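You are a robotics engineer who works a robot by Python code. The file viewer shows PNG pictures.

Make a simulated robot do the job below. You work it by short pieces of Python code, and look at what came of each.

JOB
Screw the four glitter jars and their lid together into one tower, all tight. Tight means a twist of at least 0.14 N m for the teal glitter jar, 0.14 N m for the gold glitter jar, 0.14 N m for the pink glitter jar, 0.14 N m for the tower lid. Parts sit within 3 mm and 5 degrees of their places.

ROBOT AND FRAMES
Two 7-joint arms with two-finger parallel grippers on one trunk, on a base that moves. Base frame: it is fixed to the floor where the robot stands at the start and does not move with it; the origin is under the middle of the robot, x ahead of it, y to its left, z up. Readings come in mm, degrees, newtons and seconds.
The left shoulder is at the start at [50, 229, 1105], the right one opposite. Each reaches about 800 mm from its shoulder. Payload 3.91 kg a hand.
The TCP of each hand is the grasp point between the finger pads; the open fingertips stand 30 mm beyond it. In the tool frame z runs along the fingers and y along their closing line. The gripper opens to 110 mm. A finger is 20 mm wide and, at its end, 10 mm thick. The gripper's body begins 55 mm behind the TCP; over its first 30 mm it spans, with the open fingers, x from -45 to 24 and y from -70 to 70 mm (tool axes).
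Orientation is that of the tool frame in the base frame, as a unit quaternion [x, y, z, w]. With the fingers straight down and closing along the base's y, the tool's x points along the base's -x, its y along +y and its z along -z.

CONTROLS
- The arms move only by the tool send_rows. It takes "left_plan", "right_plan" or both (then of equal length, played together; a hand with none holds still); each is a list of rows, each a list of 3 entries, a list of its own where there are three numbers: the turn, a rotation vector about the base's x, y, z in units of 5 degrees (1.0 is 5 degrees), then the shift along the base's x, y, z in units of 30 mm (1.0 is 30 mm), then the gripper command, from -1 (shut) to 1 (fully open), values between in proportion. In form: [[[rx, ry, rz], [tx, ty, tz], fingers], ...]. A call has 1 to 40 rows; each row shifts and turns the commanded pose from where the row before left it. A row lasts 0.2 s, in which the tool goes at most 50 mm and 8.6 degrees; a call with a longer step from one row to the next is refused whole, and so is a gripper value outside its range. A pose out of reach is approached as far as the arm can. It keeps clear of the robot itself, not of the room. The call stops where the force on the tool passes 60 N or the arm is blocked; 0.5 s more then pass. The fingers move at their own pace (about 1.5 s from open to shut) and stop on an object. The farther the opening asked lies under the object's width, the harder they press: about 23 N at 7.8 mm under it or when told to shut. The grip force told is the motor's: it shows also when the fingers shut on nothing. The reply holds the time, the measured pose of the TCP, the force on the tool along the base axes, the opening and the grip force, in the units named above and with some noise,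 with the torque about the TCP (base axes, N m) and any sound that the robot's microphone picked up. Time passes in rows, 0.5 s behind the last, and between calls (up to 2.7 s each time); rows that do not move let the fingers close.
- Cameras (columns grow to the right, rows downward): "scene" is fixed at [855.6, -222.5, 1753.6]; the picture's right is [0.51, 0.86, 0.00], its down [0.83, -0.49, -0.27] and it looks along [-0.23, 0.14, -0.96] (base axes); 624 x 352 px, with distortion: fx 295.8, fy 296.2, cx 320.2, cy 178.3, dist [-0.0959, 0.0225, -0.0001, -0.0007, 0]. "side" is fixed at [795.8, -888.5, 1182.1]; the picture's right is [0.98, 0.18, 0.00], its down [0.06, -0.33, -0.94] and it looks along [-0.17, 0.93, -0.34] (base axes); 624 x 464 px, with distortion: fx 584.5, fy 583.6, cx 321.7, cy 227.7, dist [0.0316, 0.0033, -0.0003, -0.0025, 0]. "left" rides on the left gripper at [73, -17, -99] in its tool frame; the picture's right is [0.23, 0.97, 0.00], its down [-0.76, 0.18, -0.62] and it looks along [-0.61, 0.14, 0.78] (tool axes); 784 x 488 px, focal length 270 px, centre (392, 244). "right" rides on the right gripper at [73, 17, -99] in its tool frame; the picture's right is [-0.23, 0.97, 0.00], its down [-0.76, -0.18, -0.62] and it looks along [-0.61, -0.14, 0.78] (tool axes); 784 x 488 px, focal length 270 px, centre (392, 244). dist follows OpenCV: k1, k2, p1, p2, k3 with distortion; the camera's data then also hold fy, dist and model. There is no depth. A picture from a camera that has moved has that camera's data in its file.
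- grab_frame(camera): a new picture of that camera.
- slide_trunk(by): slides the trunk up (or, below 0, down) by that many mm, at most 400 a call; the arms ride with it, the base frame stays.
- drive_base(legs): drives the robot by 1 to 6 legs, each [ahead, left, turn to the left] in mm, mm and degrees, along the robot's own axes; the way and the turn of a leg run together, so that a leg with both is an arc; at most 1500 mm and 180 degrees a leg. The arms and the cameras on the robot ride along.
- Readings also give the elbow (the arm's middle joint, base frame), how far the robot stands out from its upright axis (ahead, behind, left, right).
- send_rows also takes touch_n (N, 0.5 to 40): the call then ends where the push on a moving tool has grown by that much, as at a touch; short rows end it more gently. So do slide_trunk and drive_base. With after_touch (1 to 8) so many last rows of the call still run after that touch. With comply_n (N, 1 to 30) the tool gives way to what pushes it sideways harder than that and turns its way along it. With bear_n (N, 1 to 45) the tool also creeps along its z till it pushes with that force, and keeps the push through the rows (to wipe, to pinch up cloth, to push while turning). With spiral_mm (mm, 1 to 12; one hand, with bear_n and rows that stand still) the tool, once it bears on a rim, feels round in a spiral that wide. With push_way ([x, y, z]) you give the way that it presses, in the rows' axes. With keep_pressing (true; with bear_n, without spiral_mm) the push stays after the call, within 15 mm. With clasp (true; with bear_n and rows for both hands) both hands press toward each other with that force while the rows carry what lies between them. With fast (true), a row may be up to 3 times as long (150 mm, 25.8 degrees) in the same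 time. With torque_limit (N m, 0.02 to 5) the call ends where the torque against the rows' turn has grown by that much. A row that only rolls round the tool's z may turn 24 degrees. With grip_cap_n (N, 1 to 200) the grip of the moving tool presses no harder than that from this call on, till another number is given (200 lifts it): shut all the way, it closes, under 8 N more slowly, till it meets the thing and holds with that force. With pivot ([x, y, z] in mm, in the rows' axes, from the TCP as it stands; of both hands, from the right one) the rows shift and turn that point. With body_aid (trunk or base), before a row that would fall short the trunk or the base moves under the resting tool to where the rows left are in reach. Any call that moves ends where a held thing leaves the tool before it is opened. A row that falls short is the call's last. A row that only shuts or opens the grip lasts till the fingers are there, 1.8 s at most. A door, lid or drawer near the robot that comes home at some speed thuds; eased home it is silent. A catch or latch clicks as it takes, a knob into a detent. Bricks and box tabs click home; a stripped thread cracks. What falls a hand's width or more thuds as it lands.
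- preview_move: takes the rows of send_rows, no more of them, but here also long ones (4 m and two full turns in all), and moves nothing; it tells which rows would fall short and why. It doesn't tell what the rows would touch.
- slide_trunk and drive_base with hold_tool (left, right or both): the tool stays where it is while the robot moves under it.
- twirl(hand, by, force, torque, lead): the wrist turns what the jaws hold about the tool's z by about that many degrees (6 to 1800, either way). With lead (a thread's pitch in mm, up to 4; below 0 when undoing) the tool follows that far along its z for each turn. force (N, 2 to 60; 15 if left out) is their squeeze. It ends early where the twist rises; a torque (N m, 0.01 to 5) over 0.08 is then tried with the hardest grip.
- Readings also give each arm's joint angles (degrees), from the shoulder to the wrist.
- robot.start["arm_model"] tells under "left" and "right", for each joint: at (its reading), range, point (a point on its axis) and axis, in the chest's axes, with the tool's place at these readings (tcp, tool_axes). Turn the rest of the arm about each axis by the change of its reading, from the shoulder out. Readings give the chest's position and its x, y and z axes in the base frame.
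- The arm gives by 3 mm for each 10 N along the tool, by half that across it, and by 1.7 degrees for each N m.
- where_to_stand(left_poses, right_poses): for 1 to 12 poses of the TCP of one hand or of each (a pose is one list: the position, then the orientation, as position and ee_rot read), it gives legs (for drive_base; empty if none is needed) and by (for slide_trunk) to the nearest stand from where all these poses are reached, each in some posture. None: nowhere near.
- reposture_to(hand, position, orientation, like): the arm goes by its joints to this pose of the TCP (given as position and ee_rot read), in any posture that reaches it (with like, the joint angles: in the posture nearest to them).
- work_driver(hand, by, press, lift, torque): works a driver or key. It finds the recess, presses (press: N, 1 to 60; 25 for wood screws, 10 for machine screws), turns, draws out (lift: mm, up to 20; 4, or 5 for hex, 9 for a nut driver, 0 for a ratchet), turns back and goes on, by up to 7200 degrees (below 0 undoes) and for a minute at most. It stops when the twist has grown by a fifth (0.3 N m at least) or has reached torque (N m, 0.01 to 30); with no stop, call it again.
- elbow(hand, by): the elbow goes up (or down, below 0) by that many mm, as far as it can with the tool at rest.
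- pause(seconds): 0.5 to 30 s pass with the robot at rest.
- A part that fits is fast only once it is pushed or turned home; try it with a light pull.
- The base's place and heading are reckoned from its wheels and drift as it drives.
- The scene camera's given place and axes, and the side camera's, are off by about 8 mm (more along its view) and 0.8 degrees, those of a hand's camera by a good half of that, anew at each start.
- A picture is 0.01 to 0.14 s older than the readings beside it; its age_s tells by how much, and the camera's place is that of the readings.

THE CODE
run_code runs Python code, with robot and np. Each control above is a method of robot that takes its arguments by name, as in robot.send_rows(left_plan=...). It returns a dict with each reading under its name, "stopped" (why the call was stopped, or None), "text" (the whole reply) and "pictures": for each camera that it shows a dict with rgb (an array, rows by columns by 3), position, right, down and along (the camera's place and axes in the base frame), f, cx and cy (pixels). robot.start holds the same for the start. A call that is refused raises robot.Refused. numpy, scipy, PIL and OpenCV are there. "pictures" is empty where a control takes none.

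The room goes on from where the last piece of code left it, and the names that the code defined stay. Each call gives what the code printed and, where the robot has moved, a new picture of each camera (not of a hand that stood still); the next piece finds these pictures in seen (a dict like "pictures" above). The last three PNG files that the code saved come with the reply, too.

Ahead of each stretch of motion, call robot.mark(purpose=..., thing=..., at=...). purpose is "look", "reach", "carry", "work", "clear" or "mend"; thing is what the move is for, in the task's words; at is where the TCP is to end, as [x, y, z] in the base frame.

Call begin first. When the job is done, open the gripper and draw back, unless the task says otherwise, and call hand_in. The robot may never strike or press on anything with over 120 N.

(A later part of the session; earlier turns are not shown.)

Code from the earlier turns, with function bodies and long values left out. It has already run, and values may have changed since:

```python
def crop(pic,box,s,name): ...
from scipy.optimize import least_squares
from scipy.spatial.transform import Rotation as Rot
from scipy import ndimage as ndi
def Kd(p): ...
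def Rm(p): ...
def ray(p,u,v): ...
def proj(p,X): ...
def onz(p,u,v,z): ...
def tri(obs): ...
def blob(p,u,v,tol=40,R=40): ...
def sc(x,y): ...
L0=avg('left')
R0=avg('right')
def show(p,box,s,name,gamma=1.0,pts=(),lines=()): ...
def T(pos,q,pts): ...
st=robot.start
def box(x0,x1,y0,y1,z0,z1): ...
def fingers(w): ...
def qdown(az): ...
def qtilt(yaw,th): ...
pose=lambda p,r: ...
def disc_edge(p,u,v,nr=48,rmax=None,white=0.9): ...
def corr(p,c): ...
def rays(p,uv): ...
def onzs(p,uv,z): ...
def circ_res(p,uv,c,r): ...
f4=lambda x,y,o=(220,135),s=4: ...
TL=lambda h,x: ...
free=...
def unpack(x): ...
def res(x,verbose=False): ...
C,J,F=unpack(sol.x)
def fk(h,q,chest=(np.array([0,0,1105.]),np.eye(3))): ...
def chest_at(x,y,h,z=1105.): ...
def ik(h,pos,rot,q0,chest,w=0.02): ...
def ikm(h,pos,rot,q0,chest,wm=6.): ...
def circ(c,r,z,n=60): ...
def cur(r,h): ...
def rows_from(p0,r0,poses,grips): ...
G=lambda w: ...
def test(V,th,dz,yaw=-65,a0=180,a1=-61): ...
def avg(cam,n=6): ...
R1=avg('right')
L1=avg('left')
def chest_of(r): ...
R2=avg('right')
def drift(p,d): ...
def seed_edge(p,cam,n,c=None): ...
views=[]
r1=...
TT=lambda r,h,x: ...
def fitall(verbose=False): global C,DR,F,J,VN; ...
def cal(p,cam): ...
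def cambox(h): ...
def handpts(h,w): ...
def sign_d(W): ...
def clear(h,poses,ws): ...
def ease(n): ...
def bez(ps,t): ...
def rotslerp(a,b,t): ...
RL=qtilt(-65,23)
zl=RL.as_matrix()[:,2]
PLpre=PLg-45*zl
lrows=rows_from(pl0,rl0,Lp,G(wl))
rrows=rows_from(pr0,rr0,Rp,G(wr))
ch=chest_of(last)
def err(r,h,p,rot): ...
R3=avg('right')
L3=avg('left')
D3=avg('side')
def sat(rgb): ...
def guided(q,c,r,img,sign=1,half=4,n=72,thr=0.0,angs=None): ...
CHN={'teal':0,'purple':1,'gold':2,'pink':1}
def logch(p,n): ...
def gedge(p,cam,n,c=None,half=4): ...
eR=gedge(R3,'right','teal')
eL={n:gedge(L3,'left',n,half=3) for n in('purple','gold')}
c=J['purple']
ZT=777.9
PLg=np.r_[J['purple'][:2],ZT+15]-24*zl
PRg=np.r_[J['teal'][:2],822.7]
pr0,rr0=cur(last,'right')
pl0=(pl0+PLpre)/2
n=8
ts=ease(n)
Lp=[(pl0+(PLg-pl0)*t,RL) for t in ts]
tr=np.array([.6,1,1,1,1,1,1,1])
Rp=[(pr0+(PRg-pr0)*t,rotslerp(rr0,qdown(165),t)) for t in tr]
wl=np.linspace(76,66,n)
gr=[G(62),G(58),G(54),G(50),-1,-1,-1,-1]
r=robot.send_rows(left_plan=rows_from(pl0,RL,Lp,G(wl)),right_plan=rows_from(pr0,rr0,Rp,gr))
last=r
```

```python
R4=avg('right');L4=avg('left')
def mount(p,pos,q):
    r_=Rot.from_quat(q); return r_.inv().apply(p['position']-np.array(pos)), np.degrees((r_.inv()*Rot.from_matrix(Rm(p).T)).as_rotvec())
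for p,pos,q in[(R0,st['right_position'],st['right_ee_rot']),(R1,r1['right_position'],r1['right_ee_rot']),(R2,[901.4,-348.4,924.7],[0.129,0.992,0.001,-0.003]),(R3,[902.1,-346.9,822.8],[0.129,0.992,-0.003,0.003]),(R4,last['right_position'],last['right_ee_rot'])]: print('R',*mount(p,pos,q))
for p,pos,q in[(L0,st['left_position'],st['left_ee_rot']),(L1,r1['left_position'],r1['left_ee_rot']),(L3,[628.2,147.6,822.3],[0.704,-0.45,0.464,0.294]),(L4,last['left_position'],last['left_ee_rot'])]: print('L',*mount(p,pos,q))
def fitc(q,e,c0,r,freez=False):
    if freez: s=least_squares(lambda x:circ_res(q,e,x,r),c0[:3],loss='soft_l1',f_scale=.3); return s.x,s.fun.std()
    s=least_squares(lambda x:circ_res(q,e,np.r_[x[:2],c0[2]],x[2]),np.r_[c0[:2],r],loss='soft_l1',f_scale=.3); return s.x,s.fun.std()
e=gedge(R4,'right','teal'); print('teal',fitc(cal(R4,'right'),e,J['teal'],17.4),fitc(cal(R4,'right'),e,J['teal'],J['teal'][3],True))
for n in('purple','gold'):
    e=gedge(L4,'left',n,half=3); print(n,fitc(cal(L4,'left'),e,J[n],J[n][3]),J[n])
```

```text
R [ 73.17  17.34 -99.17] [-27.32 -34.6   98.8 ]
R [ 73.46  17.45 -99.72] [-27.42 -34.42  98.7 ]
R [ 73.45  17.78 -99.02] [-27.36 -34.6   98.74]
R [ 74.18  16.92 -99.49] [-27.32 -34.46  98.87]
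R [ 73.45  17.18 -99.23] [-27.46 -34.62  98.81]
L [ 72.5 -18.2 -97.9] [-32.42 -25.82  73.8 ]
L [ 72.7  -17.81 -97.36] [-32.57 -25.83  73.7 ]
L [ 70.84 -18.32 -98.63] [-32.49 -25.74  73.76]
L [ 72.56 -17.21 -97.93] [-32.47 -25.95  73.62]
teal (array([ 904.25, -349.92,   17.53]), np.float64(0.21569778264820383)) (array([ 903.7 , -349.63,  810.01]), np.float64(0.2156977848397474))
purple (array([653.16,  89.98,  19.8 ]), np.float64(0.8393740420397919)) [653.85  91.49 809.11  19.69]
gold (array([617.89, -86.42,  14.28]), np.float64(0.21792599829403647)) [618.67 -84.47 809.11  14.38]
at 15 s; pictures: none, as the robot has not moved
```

```python
from scipy.spatial import cKDTree
from scipy.interpolate import CubicSpline, PchipInterpolator
CMD={'right':(np.array([903.7,-348.9,823.6]),qdown(164.7)),'left':(np.array([643.6,111.2,802.2]),RL)}
def spline_path(wps,n,k=1500):
    wps=np.array(wps,float); d=np.r_[0,np.cumsum(np.linalg.norm(np.diff(wps,axis=0),axis=1)**0.7)]
    P_=PchipInterpolator(d,wps)(np.linspace(0,d[-1],k)); P_=np.array([ndi.gaussian_filter1d(np.r_[2*P_[0,j]-P_[:0:-1,j],P_[:,j],2*P_[-1,j]-P_[-2::-1,j]],k/40)[k-1:2*k-1] for j in range(3)]).T
    s=np.r_[0,np.cumsum(np.linalg.norm(np.diff(P_,axis=0),axis=1))]
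    t=np.linspace(0,1,n+1)[1:]; t=0.25*t+0.75*(3*t*t-2*t**3)
    return np.array([np.interp(t*s[-1],s,P_[:,j]) for j in range(3)]).T,t
Lpts=CMD['left'][0]+RL.apply(handpts('left',53)); Ltree=cKDTree(np.r_[Lpts,CMD['left'][0]+RL.apply([[x,s*y,z] for x in(-10,0,10) for s in(1,-1) for y in(26.5,31,36) for z in np.arange(-50,31,2)])])
def hh(poses,ws):
    if np.isscalar(ws): ws=[ws]*len(poses)
    return np.array([Ltree.query(p+r_.apply(handpts('right',w)))[0].min() for (p,r_),w in zip(poses,ws)])
PT=np.array([653.6,91.0])
p0=CMD['right'][0]; n=28
ps,ts=spline_path([p0,p0+[-5,0,35],[790,-330,890],[650,-240,895],[615,-60,895],[640,60,888],np.r_[PT,879]],n)
Rp=[(p,qdown(164.7+(255-164.7)*t)) for p,t in zip(ps,ts)]
print(ps.round(0).T); print(clear('right',Rp,48).T.round(0)); print(hh(Rp,48).round(0))
print('stroke',hh([(np.r_[PT,849],qdown(a)) for a in range(255,-80,-10)],48).round(0))
print(clear('right',[(np.r_[PT,849],qdown(a)) for a in range(255,-80,-10)],48)[:,1].round(0))
rrows=rows_from(*CMD['right'],Rp,-1); lrows=rows_from(*CMD['left'],[CMD['left']]*n,[G(62),G(56)]+[-1]*(n-2))
print(max(np.linalg.norm(a[1])*30 for a in rrows))
print(robot.preview_move(left_plan=lrows,right_plan=rrows)['text'])
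q=np.array(last['right_joint angles'])
for p,r_ in Rp[3::4]:
    q,e=ik('right',p,r_,q,ch); print(q.round(0),round(e,1),fk('right',q,ch)[2][3].round(0))
```

```text
[[ 903.  902.  898.  885.  866.  845.  821.  795.  768.  740.  713.  687.  663.  646.  636.  628.  622.  618.  616.  616.  619.  624.  630.  635.
   641.  646.  650.  654.]
 [-349. -349. -349. -347. -345. -341. -337. -331. -322. -311. -296. -279. -257. -229. -199. -167. -136. -106.  -76.  -48.  -21.    3.   25.   45.
    61.   74.   84.   91.]
 [ 831.  843.  856.  868.  876.  881.  886.  889.  891.  892.  893.  894.  895.  895.  895.  895.  895.  895.  895.  895.  894.  893.  891.  890.
   887.  884.  881.  879.]]
[[ 23.  35.  49.  60.  68.  74.  78.  81.  83.  85.  86.  86.  87.  87.  87.  87.  87.  87.  87.  87.  86.  85.  83.  82.  79.  77.  73.  71.]
 [115. 113. 111. 110. 111.  98.  90.  83.  73.  65.  64.  71.  69.  71.  63.  55.  61.  67.  72.  74.  74.  72.  69.  65.  62.  58.  53.  50.]]
[433. 438. 443. 443. 435. 425. 413. 399. 384. 366. 346. 323. 298. 271. 241. 212. 185. 159. 135. 113.  94.  78.  64.  52.  45.  39.  34.  30.]
stroke [ 6.  6.  5.  7. 11. 16. 10.  6.  5.  5.  5.  5.  6.  3.  4.  7.  6.  5.  6.  6.  5.  7. 11. 16. 10.  6.  5.  5.  5.  5.  6.  7. 10.  7.]
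[35. 35. 36. 37. 39. 43. 46. 51. 56. 54. 49. 45. 41. 38. 36. 35. 35. 36. 35. 35. 36. 37. 39. 43. 46. 48. 48. 50. 49. 45. 41. 38. 36. 35.]
32.467677466978905
every row is in reach
[  89.   51.  -97.   64.  -87.   82. -149.] 0.0 [ 603. -444. 1098.]
[  92.   66.  -97.   94.  -90.   84. -146.] 0.0 [ 548. -499. 1108.]
[  92.   74.  -97.  122.  -92.   86. -143.] 0.0 [ 513. -523. 1108.]
[  92.   56.  -97.  132.  -93.   85. -133.] 0.0 [ 586. -464. 1110.]
[  91.   31.  -95.  122.  -92.   86. -134.] 0.0 [ 654. -345. 1109.]
[  90.   14.  -95.  103.  -91.   85. -148.] 0.0 [ 667. -253. 1104.]
[  89.    5.  -95.   91.  -92.   85. -159.] 0.0 [ 664. -208. 1097.]
at 15 s; pictures: scene, side
```

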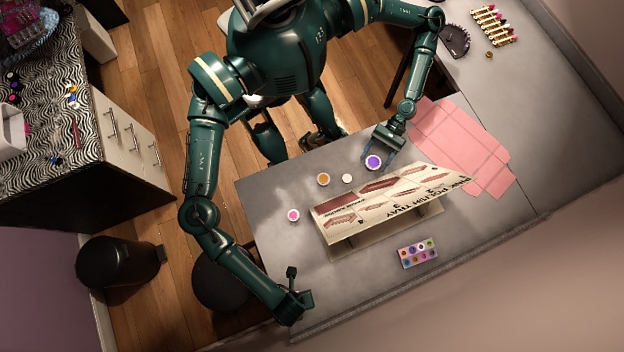

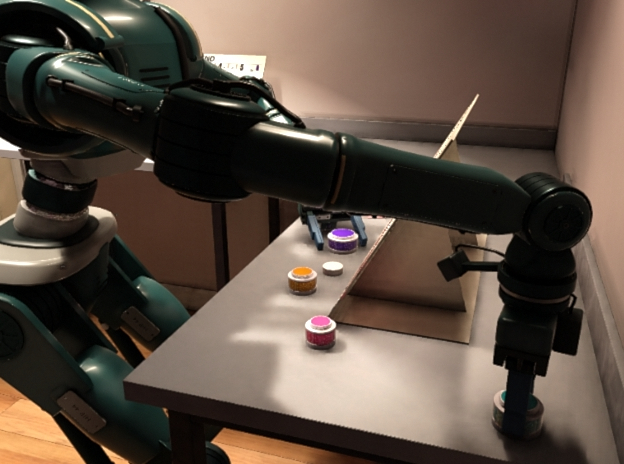

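```python
robot.mark(purpose='carry',thing='teal glitter jar',at=[*PT.tolist(),854])
r=robot.send_rows(left_plan=lrows,right_plan=rrows); print(r['text']); last=r
CMD['right']=Rp[-1]
err(r,'left',*CMD['left']);err(r,'right',*CMD['right'])
```

```text
time: 17.3
left_position: [644.2, 109.9, 802.6]
left_ee_rot: [0.702, -0.451, 0.464, 0.296]
left_ft_force: [0.0, -0.5, -0.1]
left_moment: [0.02, 0.05, 0.0]
left_width: 52.3
left_gripper_force: 22.3
left_joint angles: [51.9, 57.1, -88.6, 110.5, 135.4, -15.4, 96.8]
left_elbow: [378.0, 469.0, 995.2]
right_position: [743.2, -314.3, 893.2]
right_ee_rot: [-0.102, 0.995, 0.0, 0.002]
right_ft_force: [-0.2, -0.4, 0.3]
right_moment: [0.02, -0.01, -0.01]
right_width: 0.0
right_gripper_force: 0.1
right_joint angles: [90.5, 71.4, -95.0, 107.9, -91.4, 85.5, -145.0]
right_elbow: [523.7, -519.0, 1106.9]
left joints allow a turn about the tool's z of: [290.0, -100.0]
right joints allow a turn about the tool's z of: [310.0, -20.0]
trunk travel left (down, up): [-326.0, 177.0]
robot x, y, heading: [265.2, -33.7, 10.3]
stands out: [468.0, 295.0, 541.0, 579.0]
chest position: [266.8, -37.8, 1105.8]
chest axes: [[0.9842, 0.1773, 0.0003], [-0.1773, 0.9842, -0.0001], [-0.0004, 0.0, 1.0]]
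stopped in row 12 (right hand): the held thing left the tool; the commanded pose is now the measured one
left pos err [ 0.6 -1.3  0.4] rot err [ 0.24 -0.08 -0.33]
right pos err [  89.6 -405.3   14.2] rot err [  0.15  -0.19 -63.29]
at 17 s; pictures: scene, right, left, side
```

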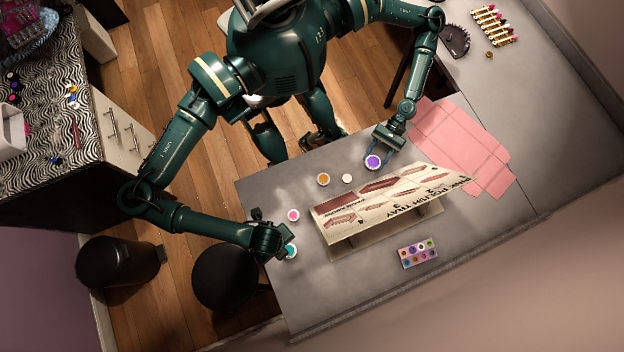

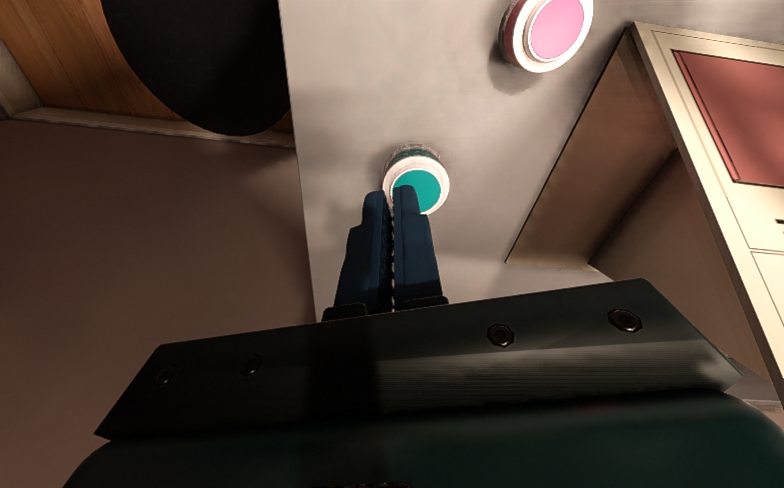

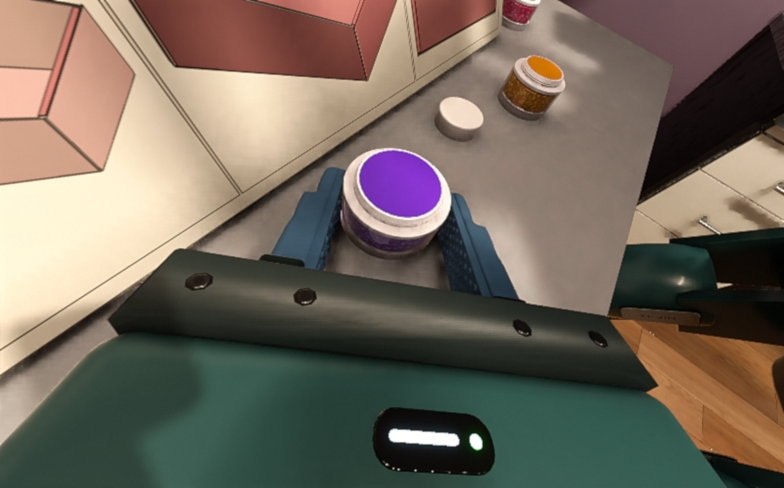

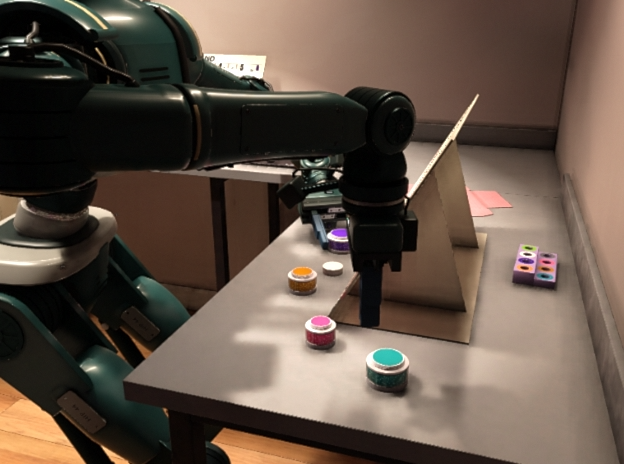

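```python
R5=avg('right');D5=avg('side');L5=avg('left');S5=avg('scene')
t0=onz(cal(D5,'side'),388,357,809.5); print(t0)
J['teal'][:2]=t0[:2]
e5d=gedge(D5,'side','teal'); fd=fitc(cal(D5,'side'),e5d,J['teal'],17.4); print('side',fd)
J['teal'][:2]=fd[0][:2]
q=cal(R5,'right'); e5=guided(q,J['teal'],17.4,R5['rgb'][...,0].astype(float),1,5,72,20)
fr=fitc(q,e5,J['teal'],17.4); print('right',fr,len(e5))
J['teal'][:2]=fr[0][:2]; c=J['teal']
show(q,(310,120,480,330),6,'a.png',0.6,(),[circ(c,c[3],c[2]),circ(c,25,c[2]-5.5)])
show(cal(D5,'side'),(280,230,460,420),6,'b.png',0.7)
show(cal(D3,'side'),(470,340,570,450),10,'c.png',0.45,(),[T([902.5,-347.2,823.4],qdown(165).as_quat(),b) for b in fingers(66)]+[circ([903.3,-348],25,803.6),circ([903.3,-348],25,777.9)])
e=gedge(L5,'left','purple',half=4); print('purple',fitc(cal(L5,'left'),e,J['purple'],J['purple'][3]))
e=gedge(L5,'left','gold',half=3); print('gold',fitc(cal(L5,'left'),e,J['gold'],J['gold'][3]))
```

```text
[ 765.86 -297.71  809.5 ]
side (array([ 764.95, -296.25,   16.74]), np.float64(0.17910673265867783))
right (array([ 765.77, -296.6 ,   17.28]), np.float64(0.42774684316279493)) 59
purple (array([652.03,  90.94,  19.69]), np.float64(0.19375682409438003))
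gold (array([618.02, -83.85,  14.27]), np.float64(0.21310830700510272))
at 17 s; pictures: a.png, b.png, c.png
```

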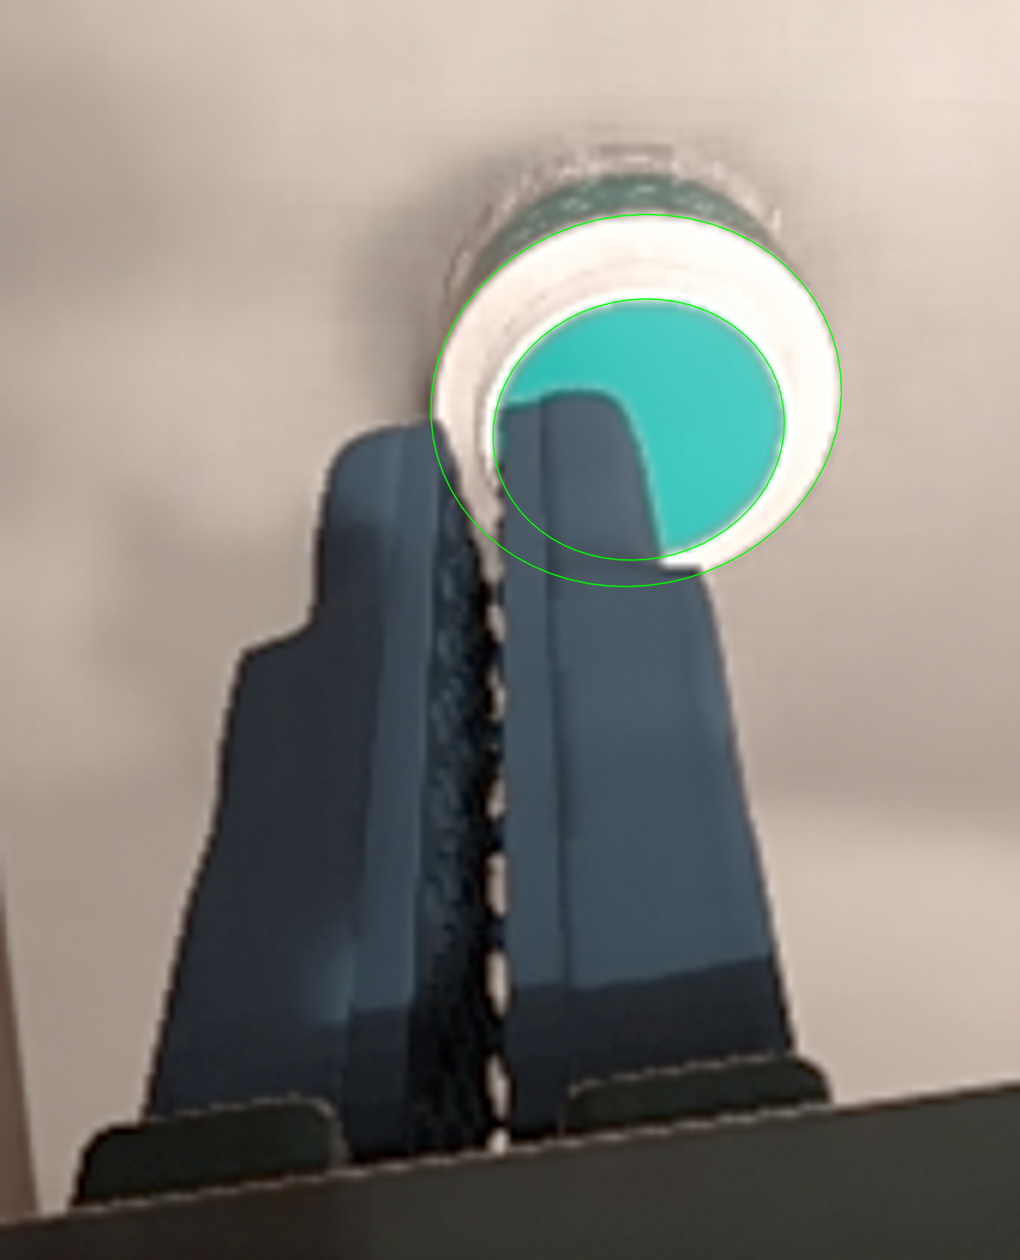

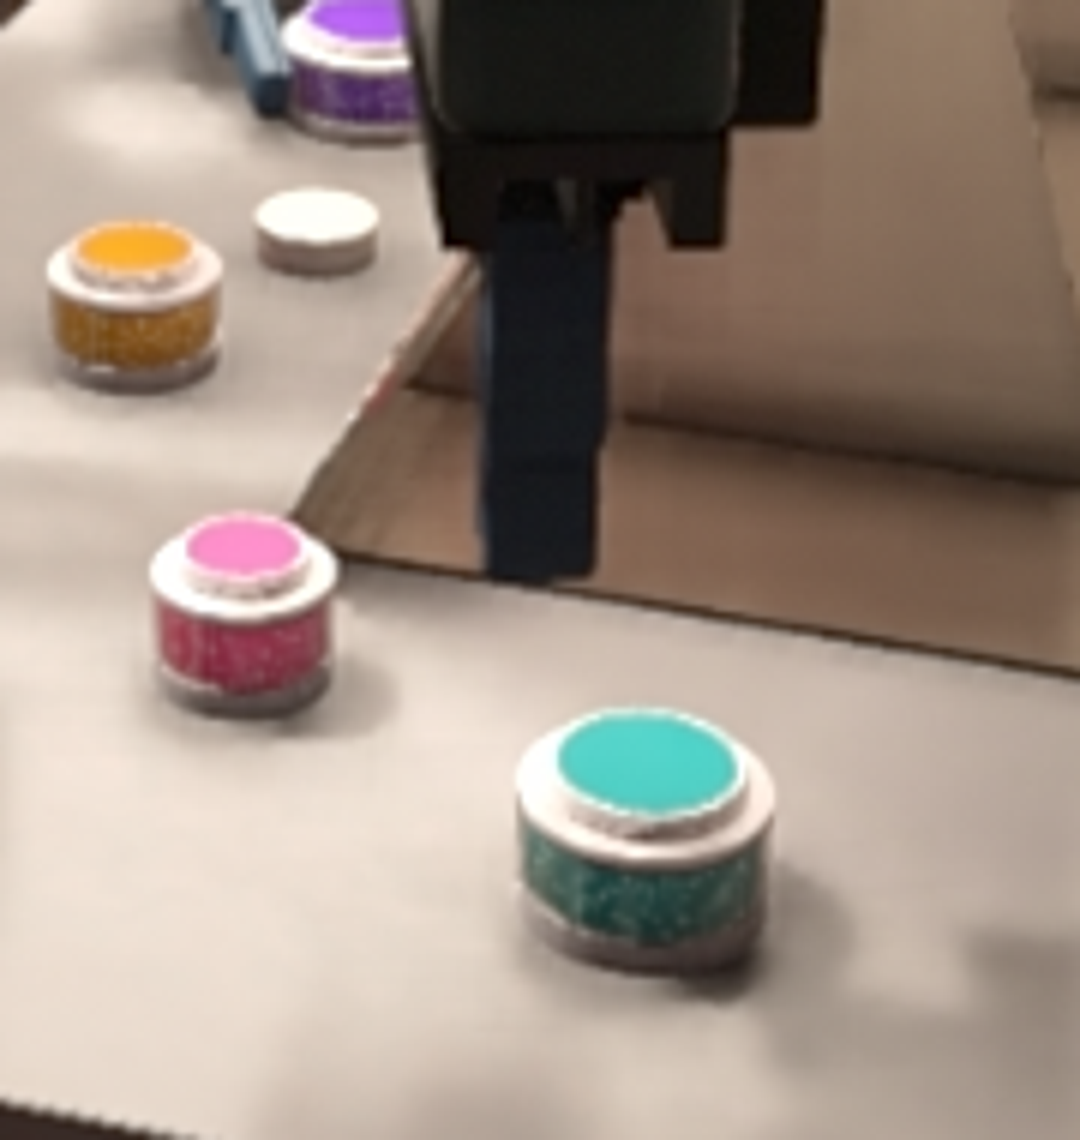

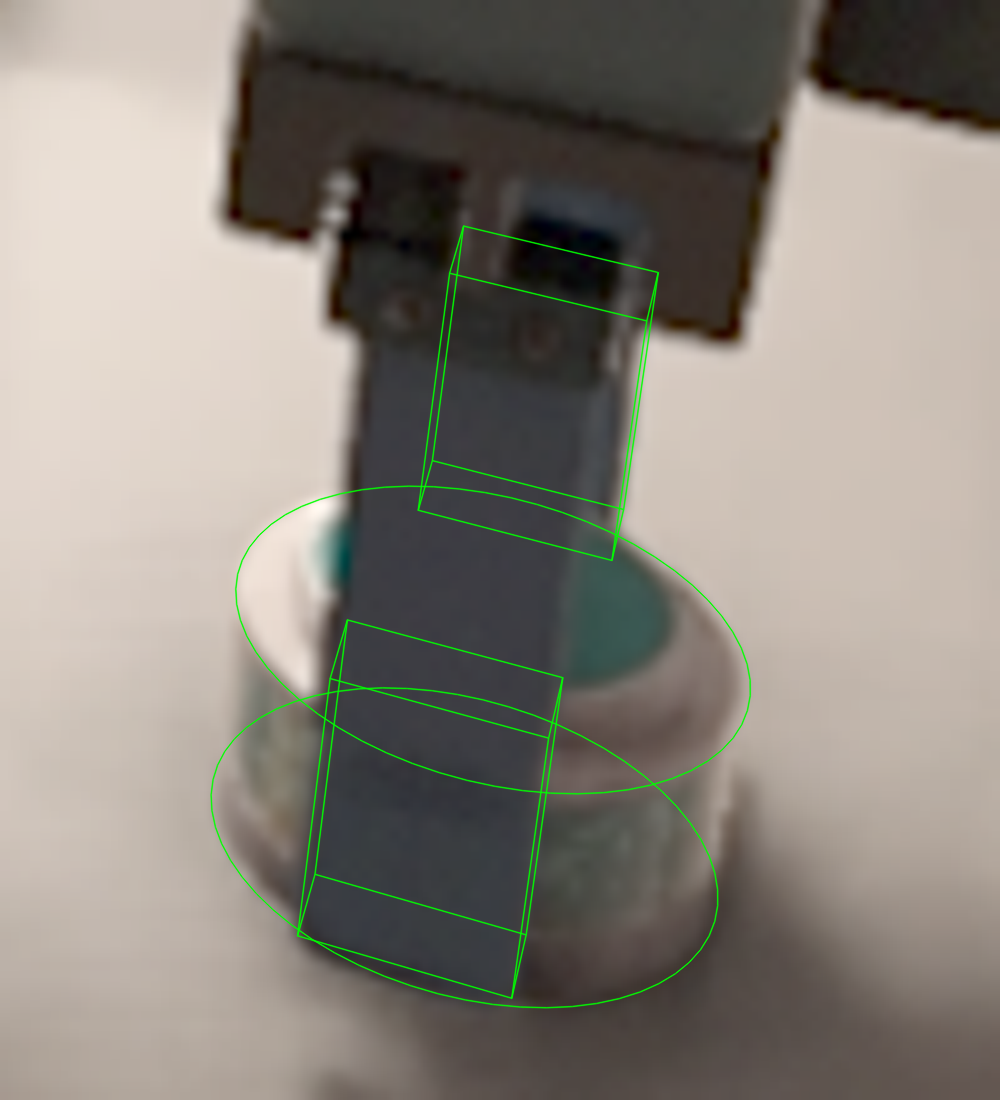

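```python
print(R5['age_s'],seen['right']['age_s'])
show(cal(R4,'right'),(300,140,490,290),7,'a.png',0.45)
show(cal(L5,'left'),(290,135,510,300),6,'b.png',0.7)
show(cal(seen['right'],'right'),(310,120,480,330),4,'c.png',0.6)
```

```text
0.044 0.044
at 17 s; pictures: a.png, b.png, c.png
```

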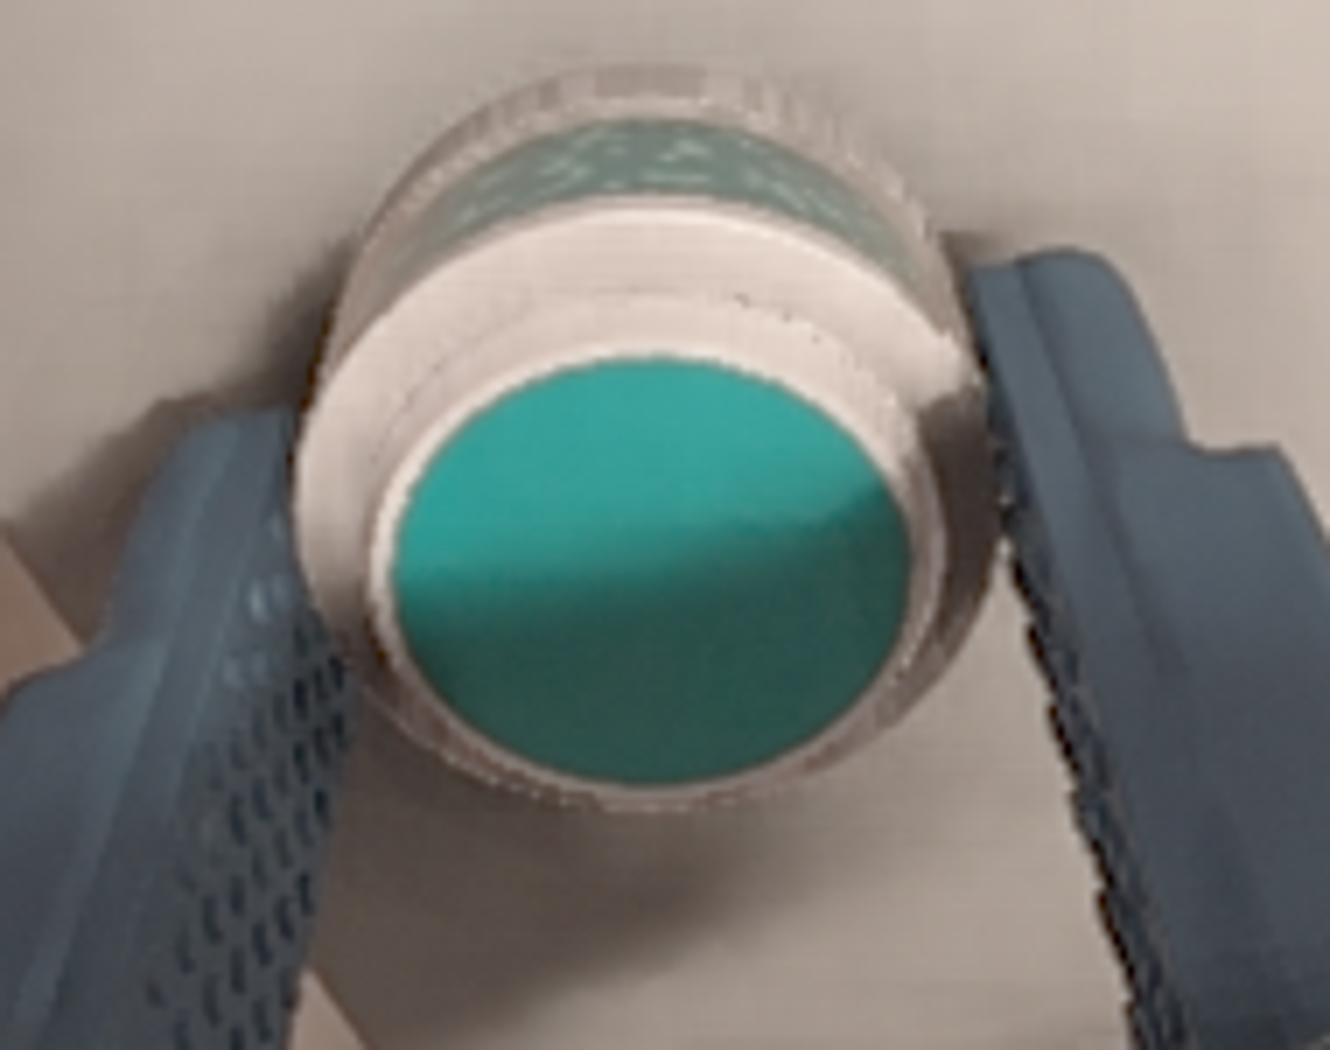

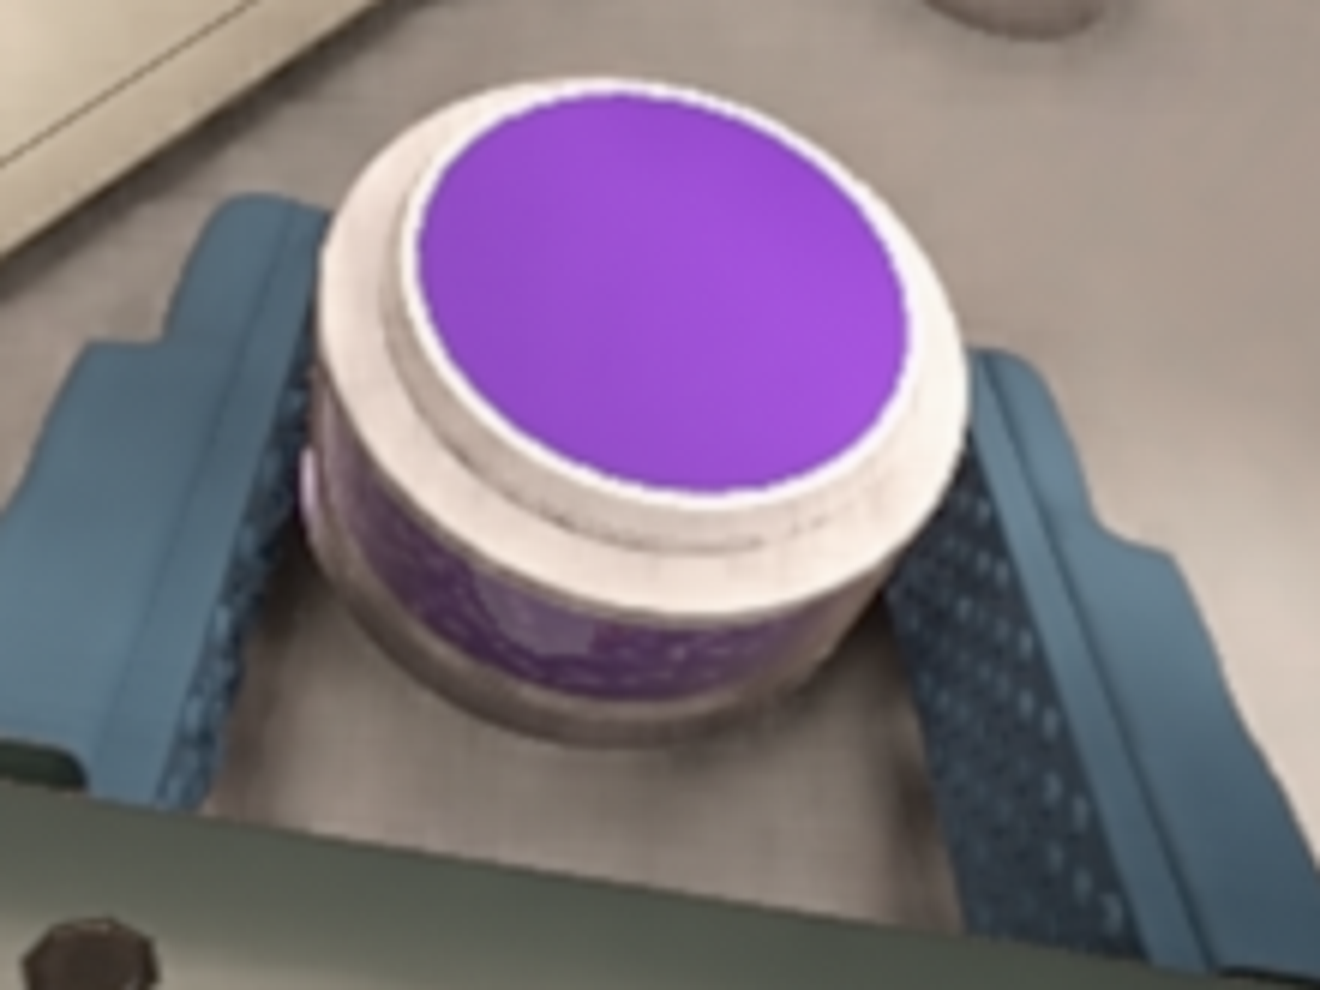

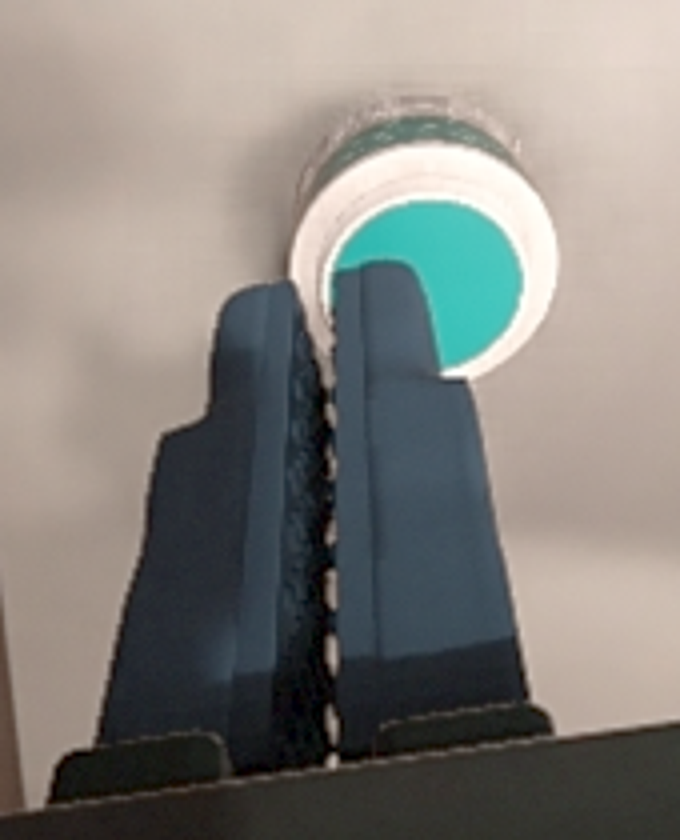

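```python
pr0,rr0=cur(last,'right'); PG=np.array([765.4,-296.5,814.0]); RG=qdown(200)
n=11; ts=ease(n)
Rp=[(bez([pr0,np.r_[PG[:2],895],np.r_[PG[:2],875],PG],t),rotslerp(rr0,RG,min(1,t*1.3))) for t in ts]
print(np.array([p for p,_ in Rp]).round(0).T, clear('right',Rp,70)[:,1].round(0))
Rp+=[Rp[-1]]*2
robot.mark(purpose='mend',thing='teal glitter jar',at=PG.tolist())
r=robot.send_rows(right_plan=rows_from(pr0,rr0,Rp,[G(68)]*(n+1)+[-1])); print(r['text']); last=r
CMD['right']=Rp[-1]; err(r,'right',*CMD['right'])
R6=avg('right')
def tcp_from_cam(p,h):
    m={'right':(np.array([73.5,17.3,-99.3]),[-27.38,-34.56,98.78]),'left':(np.array([72.2,-17.9,-97.95]),[-32.49,-25.83,73.72])}[h]
    r_=Rot.from_matrix(Rm(p).T)*Rot.from_rotvec(np.radians(m[1])).inv(); return p['position']-r_.apply(m[0]),r_
def in_tool(p,h):
    """the calibrated camera expressed in the tool frame"""
    t,r_=tcp_from_cam(p,h); q=cal(p,h); o=dict(q); o['position']=r_.inv().apply(q['position']-t)
    for k in('right','down','along'): o[k]=r_.inv().apply(q[k])
    return o
def held(p,n,z0,rad=None):
    q=in_tool(p,'right'); rad=rad or J[n][3]; c=np.array([0,0,z0])
    for half in(7,3):
        e=guided(q,c,rad,p['rgb'][...,CHN[n]].astype(float),1,half,72,5); c,sd=fitc(q,e,c,rad,True)
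    return c,sd,len(e),e.mean(0)
print(held(R6,'teal',4.5)); print('first grip',held(R4,'teal',14))
```

```text
[[ 747.  751.  755.  759.  762.  763.  765.  765.  765.  765.  765.]
 [-312. -308. -305. -302. -300. -298. -297. -297. -297. -297. -296.]
 [ 893.  893.  891.  887.  881.  873.  862.  849.  836.  823.  814.]] [65. 61. 57. 53. 51. 49. 48. 48. 49. 51. 53.]
time: 21.5
left_position: [644.3, 109.9, 802.5]
left_ee_rot: [0.702, -0.451, 0.464, 0.296]
left_ft_force: [0.6, 0.5, -1.2]
left_mean force: [0.01, 0.27, 0.15]
left_moment: [0.0, 0.03, -0.04]
left_width: 52.3
left_gripper_force: 23.4
left_joint angles: [51.9, 57.1, -88.6, 110.5, 135.4, -15.4, 96.9]
left_elbow: [378.0, 469.0, 995.2]
right_position: [766.7, -296.1, 813.3]
right_ee_rot: [-0.174, 0.985, 0.0, -0.001]
right_ft_force: [0.1, 0.5, -0.5]
right_mean force: [0.04, 0.26, -0.15]
right_moment: [0.0, 0.0, -0.01]
right_width: 47.7
right_gripper_force: 22.8
right_joint angles: [81.3, 64.0, -97.5, 99.4, -96.4, 75.6, -153.3]
right_elbow: [553.2, -493.0, 1082.8]
right joints allow a turn about the tool's z of: [320.0, -20.0]
trunk travel left (down, up): [-326.0, 177.0]
robot x, y, heading: [265.1, -33.7, 10.3]
stands out: [494.0, 295.0, 541.0, 563.0]
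chest position: [267.0, -37.8, 1105.8]
chest axes: [[0.9842, 0.1773, 0.0], [-0.1773, 0.9842, 0.0], [0.0, 0.0, 1.0]]
right pos err [ 1.3  0.4 -0.7] rot err [-0.02  0.11  0.04]
(array([ 0.2 , -0.21,  3.66]), np.float64(0.40333970493188415), 72, array([392.41, 234.2 ]))
first grip (array([-0.35, -0.28, 13.56]), np.float64(0.1864693912387975), 72, array([392.5 , 222.48]))
at 22 s; pictures: scene, right, side
```

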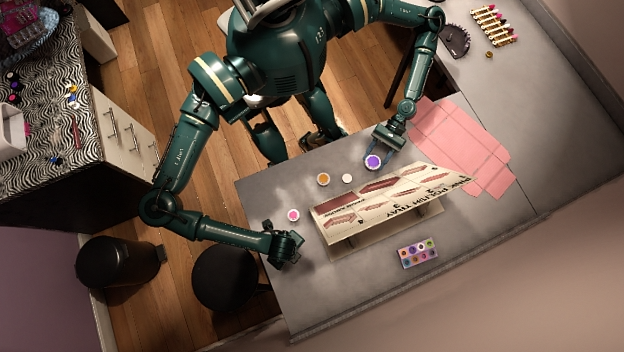

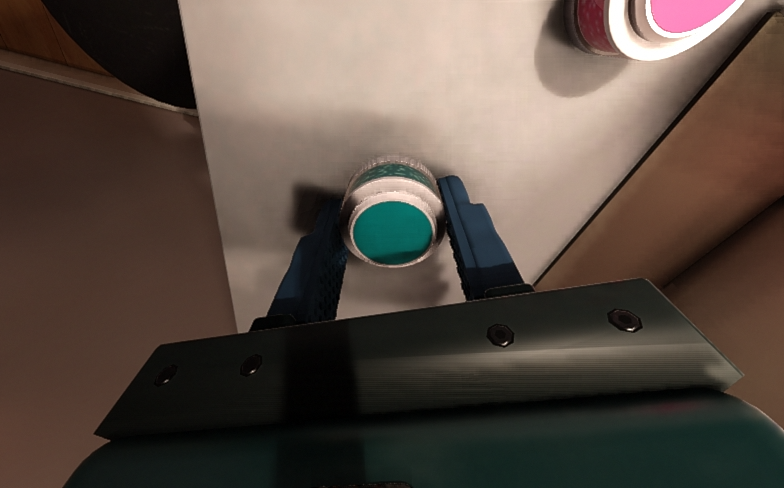

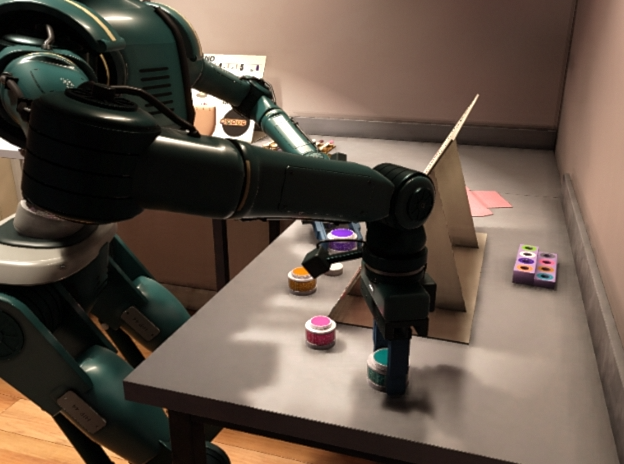

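```python
p0=CMD['right'][0]
Rp=[(p0+[0,0,z],RG) for z in(3,8,14,19)]
robot.mark(purpose='carry',thing='teal glitter jar',at=[652.3,90.9,845])
r=robot.send_rows(right_plan=rows_from(*CMD['right'],Rp,-1)); last=r; CMD['right']=Rp[-1]
def brief(r,h='right'):
    print({k:r[k] for k in r if k.startswith(h) and 'elbow' not in k},r['stopped'],r['time'])
    print([l for l in r['text'].split('\n') if not l.startswith(('left_','right_','chest','trunk','robot x','stands','time'))])
brief(r); err(r,'right',*CMD['right'])
R7=avg('right'); print(held(R7,'teal',4))
```

```text
{'right_position': [767.4, -296.4, 833.4], 'right_ee_rot': [-0.174, 0.985, 0.0, -0.001], 'right_ft_force': [1.0, -0.4, -0.5], 'right_moment': [-0.03, -0.01, 0.0], 'right_width': 47.7, 'right_gripper_force': 22.8, 'right_joint angles': [83.1, 64.7, -96.3, 100.4, -95.3, 78.3, -153.4], "right joints allow a turn about the tool's z of": [320.0, -20.0]} None 22.8
["right joints allow a turn about the tool's z of: [320.0, -20.0]"]
right pos err [2.  0.1 0.4] rot err [-0.02  0.11  0.04]
(array([ 0.21, -0.21,  3.65]), np.float64(0.4272007243403694), 72, array([392.42, 234.23]))
at 23 s; pictures: scene, right, side
```

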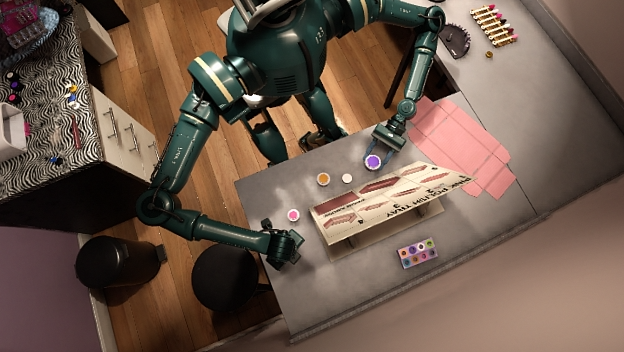

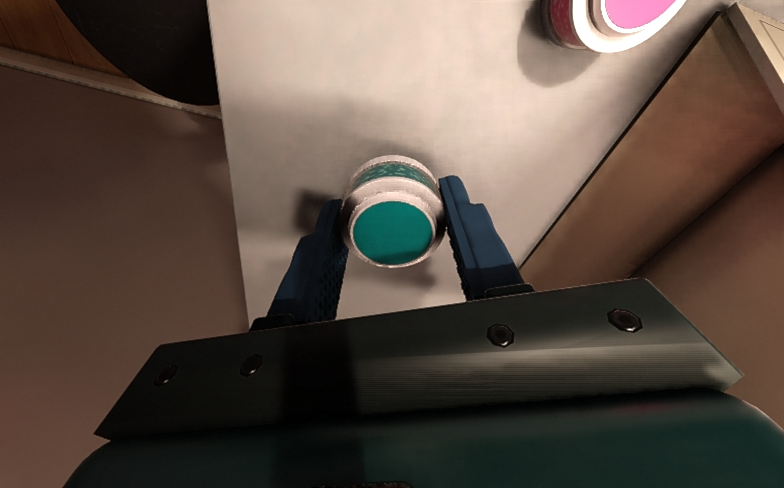

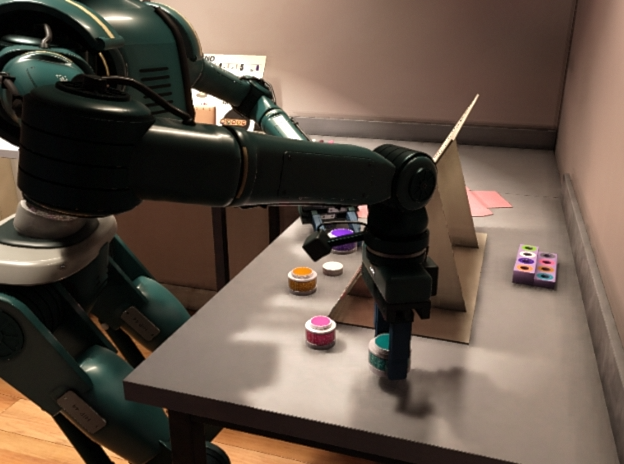

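```python
CMD['right']=(CMD['right'][0]+[1.3,0.2,0],RG); p0=CMD['right'][0]
PT=np.array([652.5,90.5]); n=24
ps,ts=spline_path([p0,p0+[-25,3,24],[660,-262,868],[620,-170,868],[615,-60,868],[638,55,866],np.r_[PT,863]],n)
Rp=[(p,qdown(200+35*t)) for p,t in zip(ps,ts)]
print(ps.round(0).T); cl=clear('right',Rp,48); print(cl[:,1].round(0)); print(hh(Rp,48).round(0))
rrows=rows_from(*CMD['right'],Rp,-1); pv=robot.preview_move(right_plan=rrows)['text']; print(pv)
assert cl[:,1].min()>25 and 'every row' in pv
r=robot.send_rows(right_plan=rrows); last=r; CMD['right']=Rp[-1]; brief(r); err(r,'right',*CMD['right'])
```

```text
[[ 763.  756.  745.  729.  711.  691.  670.  652.  638.  628.  621.  618.  617.  616.  615.  616.  620.  625.  630.  635.  640.  645.  650.  653.]
 [-296. -295. -294. -291. -286. -279. -268. -252. -230. -204. -177. -150. -121.  -94.  -67.  -40.  -16.    7.   28.   46.   62.   75.   84.   90.]
 [ 839.  846.  855.  860.  863.  866.  867.  868.  868.  868.  868.  868.  868.  868.  868.  868.  868.  867.  867.  866.  866.  865.  864.  863.]]
[48. 48. 48. 48. 53. 63. 65. 66. 67. 63. 53. 50. 55. 58. 62. 63. 62. 60. 58. 55. 52. 49. 46. 43.]
[345. 345. 342. 335. 326. 316. 303. 287. 265. 241. 215. 189. 162. 136. 112.  89.  68.  51.  39.  29.  24.  19.  17.  16.]
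every row is in reach
{'right_position': [653.1, 89.9, 864.1], 'right_ee_rot': [-0.46, 0.888, 0.001, -0.001], 'right_ft_force': [0.5, -0.2, -0.3], 'right_moment': [-0.01, 0.0, -0.02], 'right_width': 47.7, 'right_gripper_force': 22.8, 'right_joint angles': [84.9, 5.2, -94.4, 90.1, -94.9, 85.1, -139.2], "right joints allow a turn about the tool's z of": [320.0, -30.0]} None 28.0
["right joints allow a turn about the tool's z of: [320.0, -30.0]"]
right pos err [ 0.6 -0.6  1.1] rot err [ 0.05  0.15 -0.23]
at 28 s; pictures: scene, right, side
```

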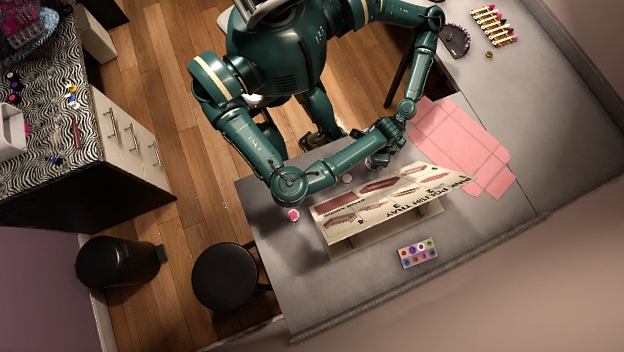

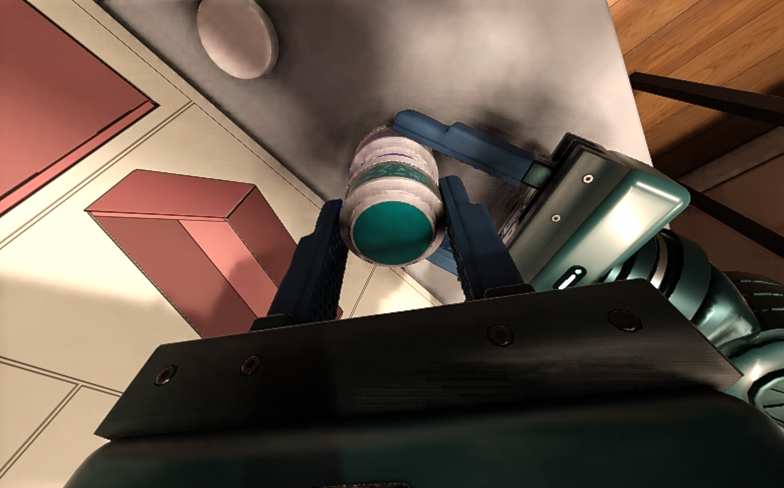

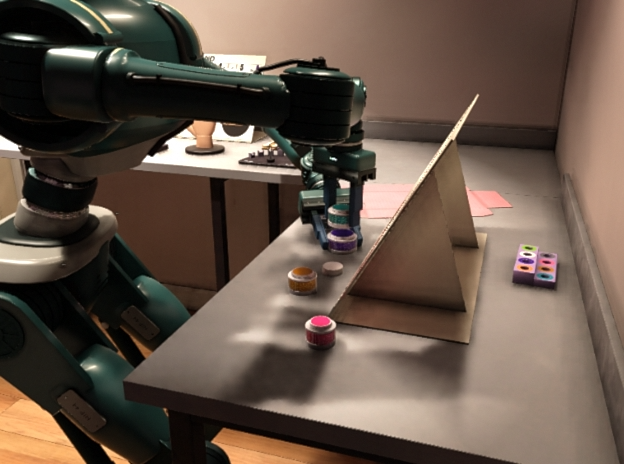

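```python
R8=avg('right');L8=avg('left');D8=avg('side')
print(held(R8,'teal',4),tcp_from_cam(R8,'right')[0],tcp_from_cam(L8,'left')[0])
e=gedge(L5,'left','purple',half=4)
zt=863.6-3.9
cp=np.r_[PT,809.1]
ln=[circ(PT,19.7,809.1),circ(PT,27.5,803.6),circ(PT,27.5,777.9),circ(PT,25,zt-31.2),circ(PT,25,zt-5.5),circ(PT,17.4,zt)]
show(cal(R8,'right'),(320,100,470,280),6,'a.png',0.7,(),ln)
show(cal(L8,'left'),(280,0,540,280),4,'b.png',0.7,(),ln)
show(cal(D8,'side'),(295,140,385,270),8,'c.png',0.6,(),ln)
```

```text
(array([ 0.12, -0.28,  3.88]), np.float64(0.4051600557043229), 72, array([392.32, 234.11])) [653.75  91.01 861.71] [643.02 111.69 802.21]
at 28 s; pictures: a.png, b.png, c.png
```

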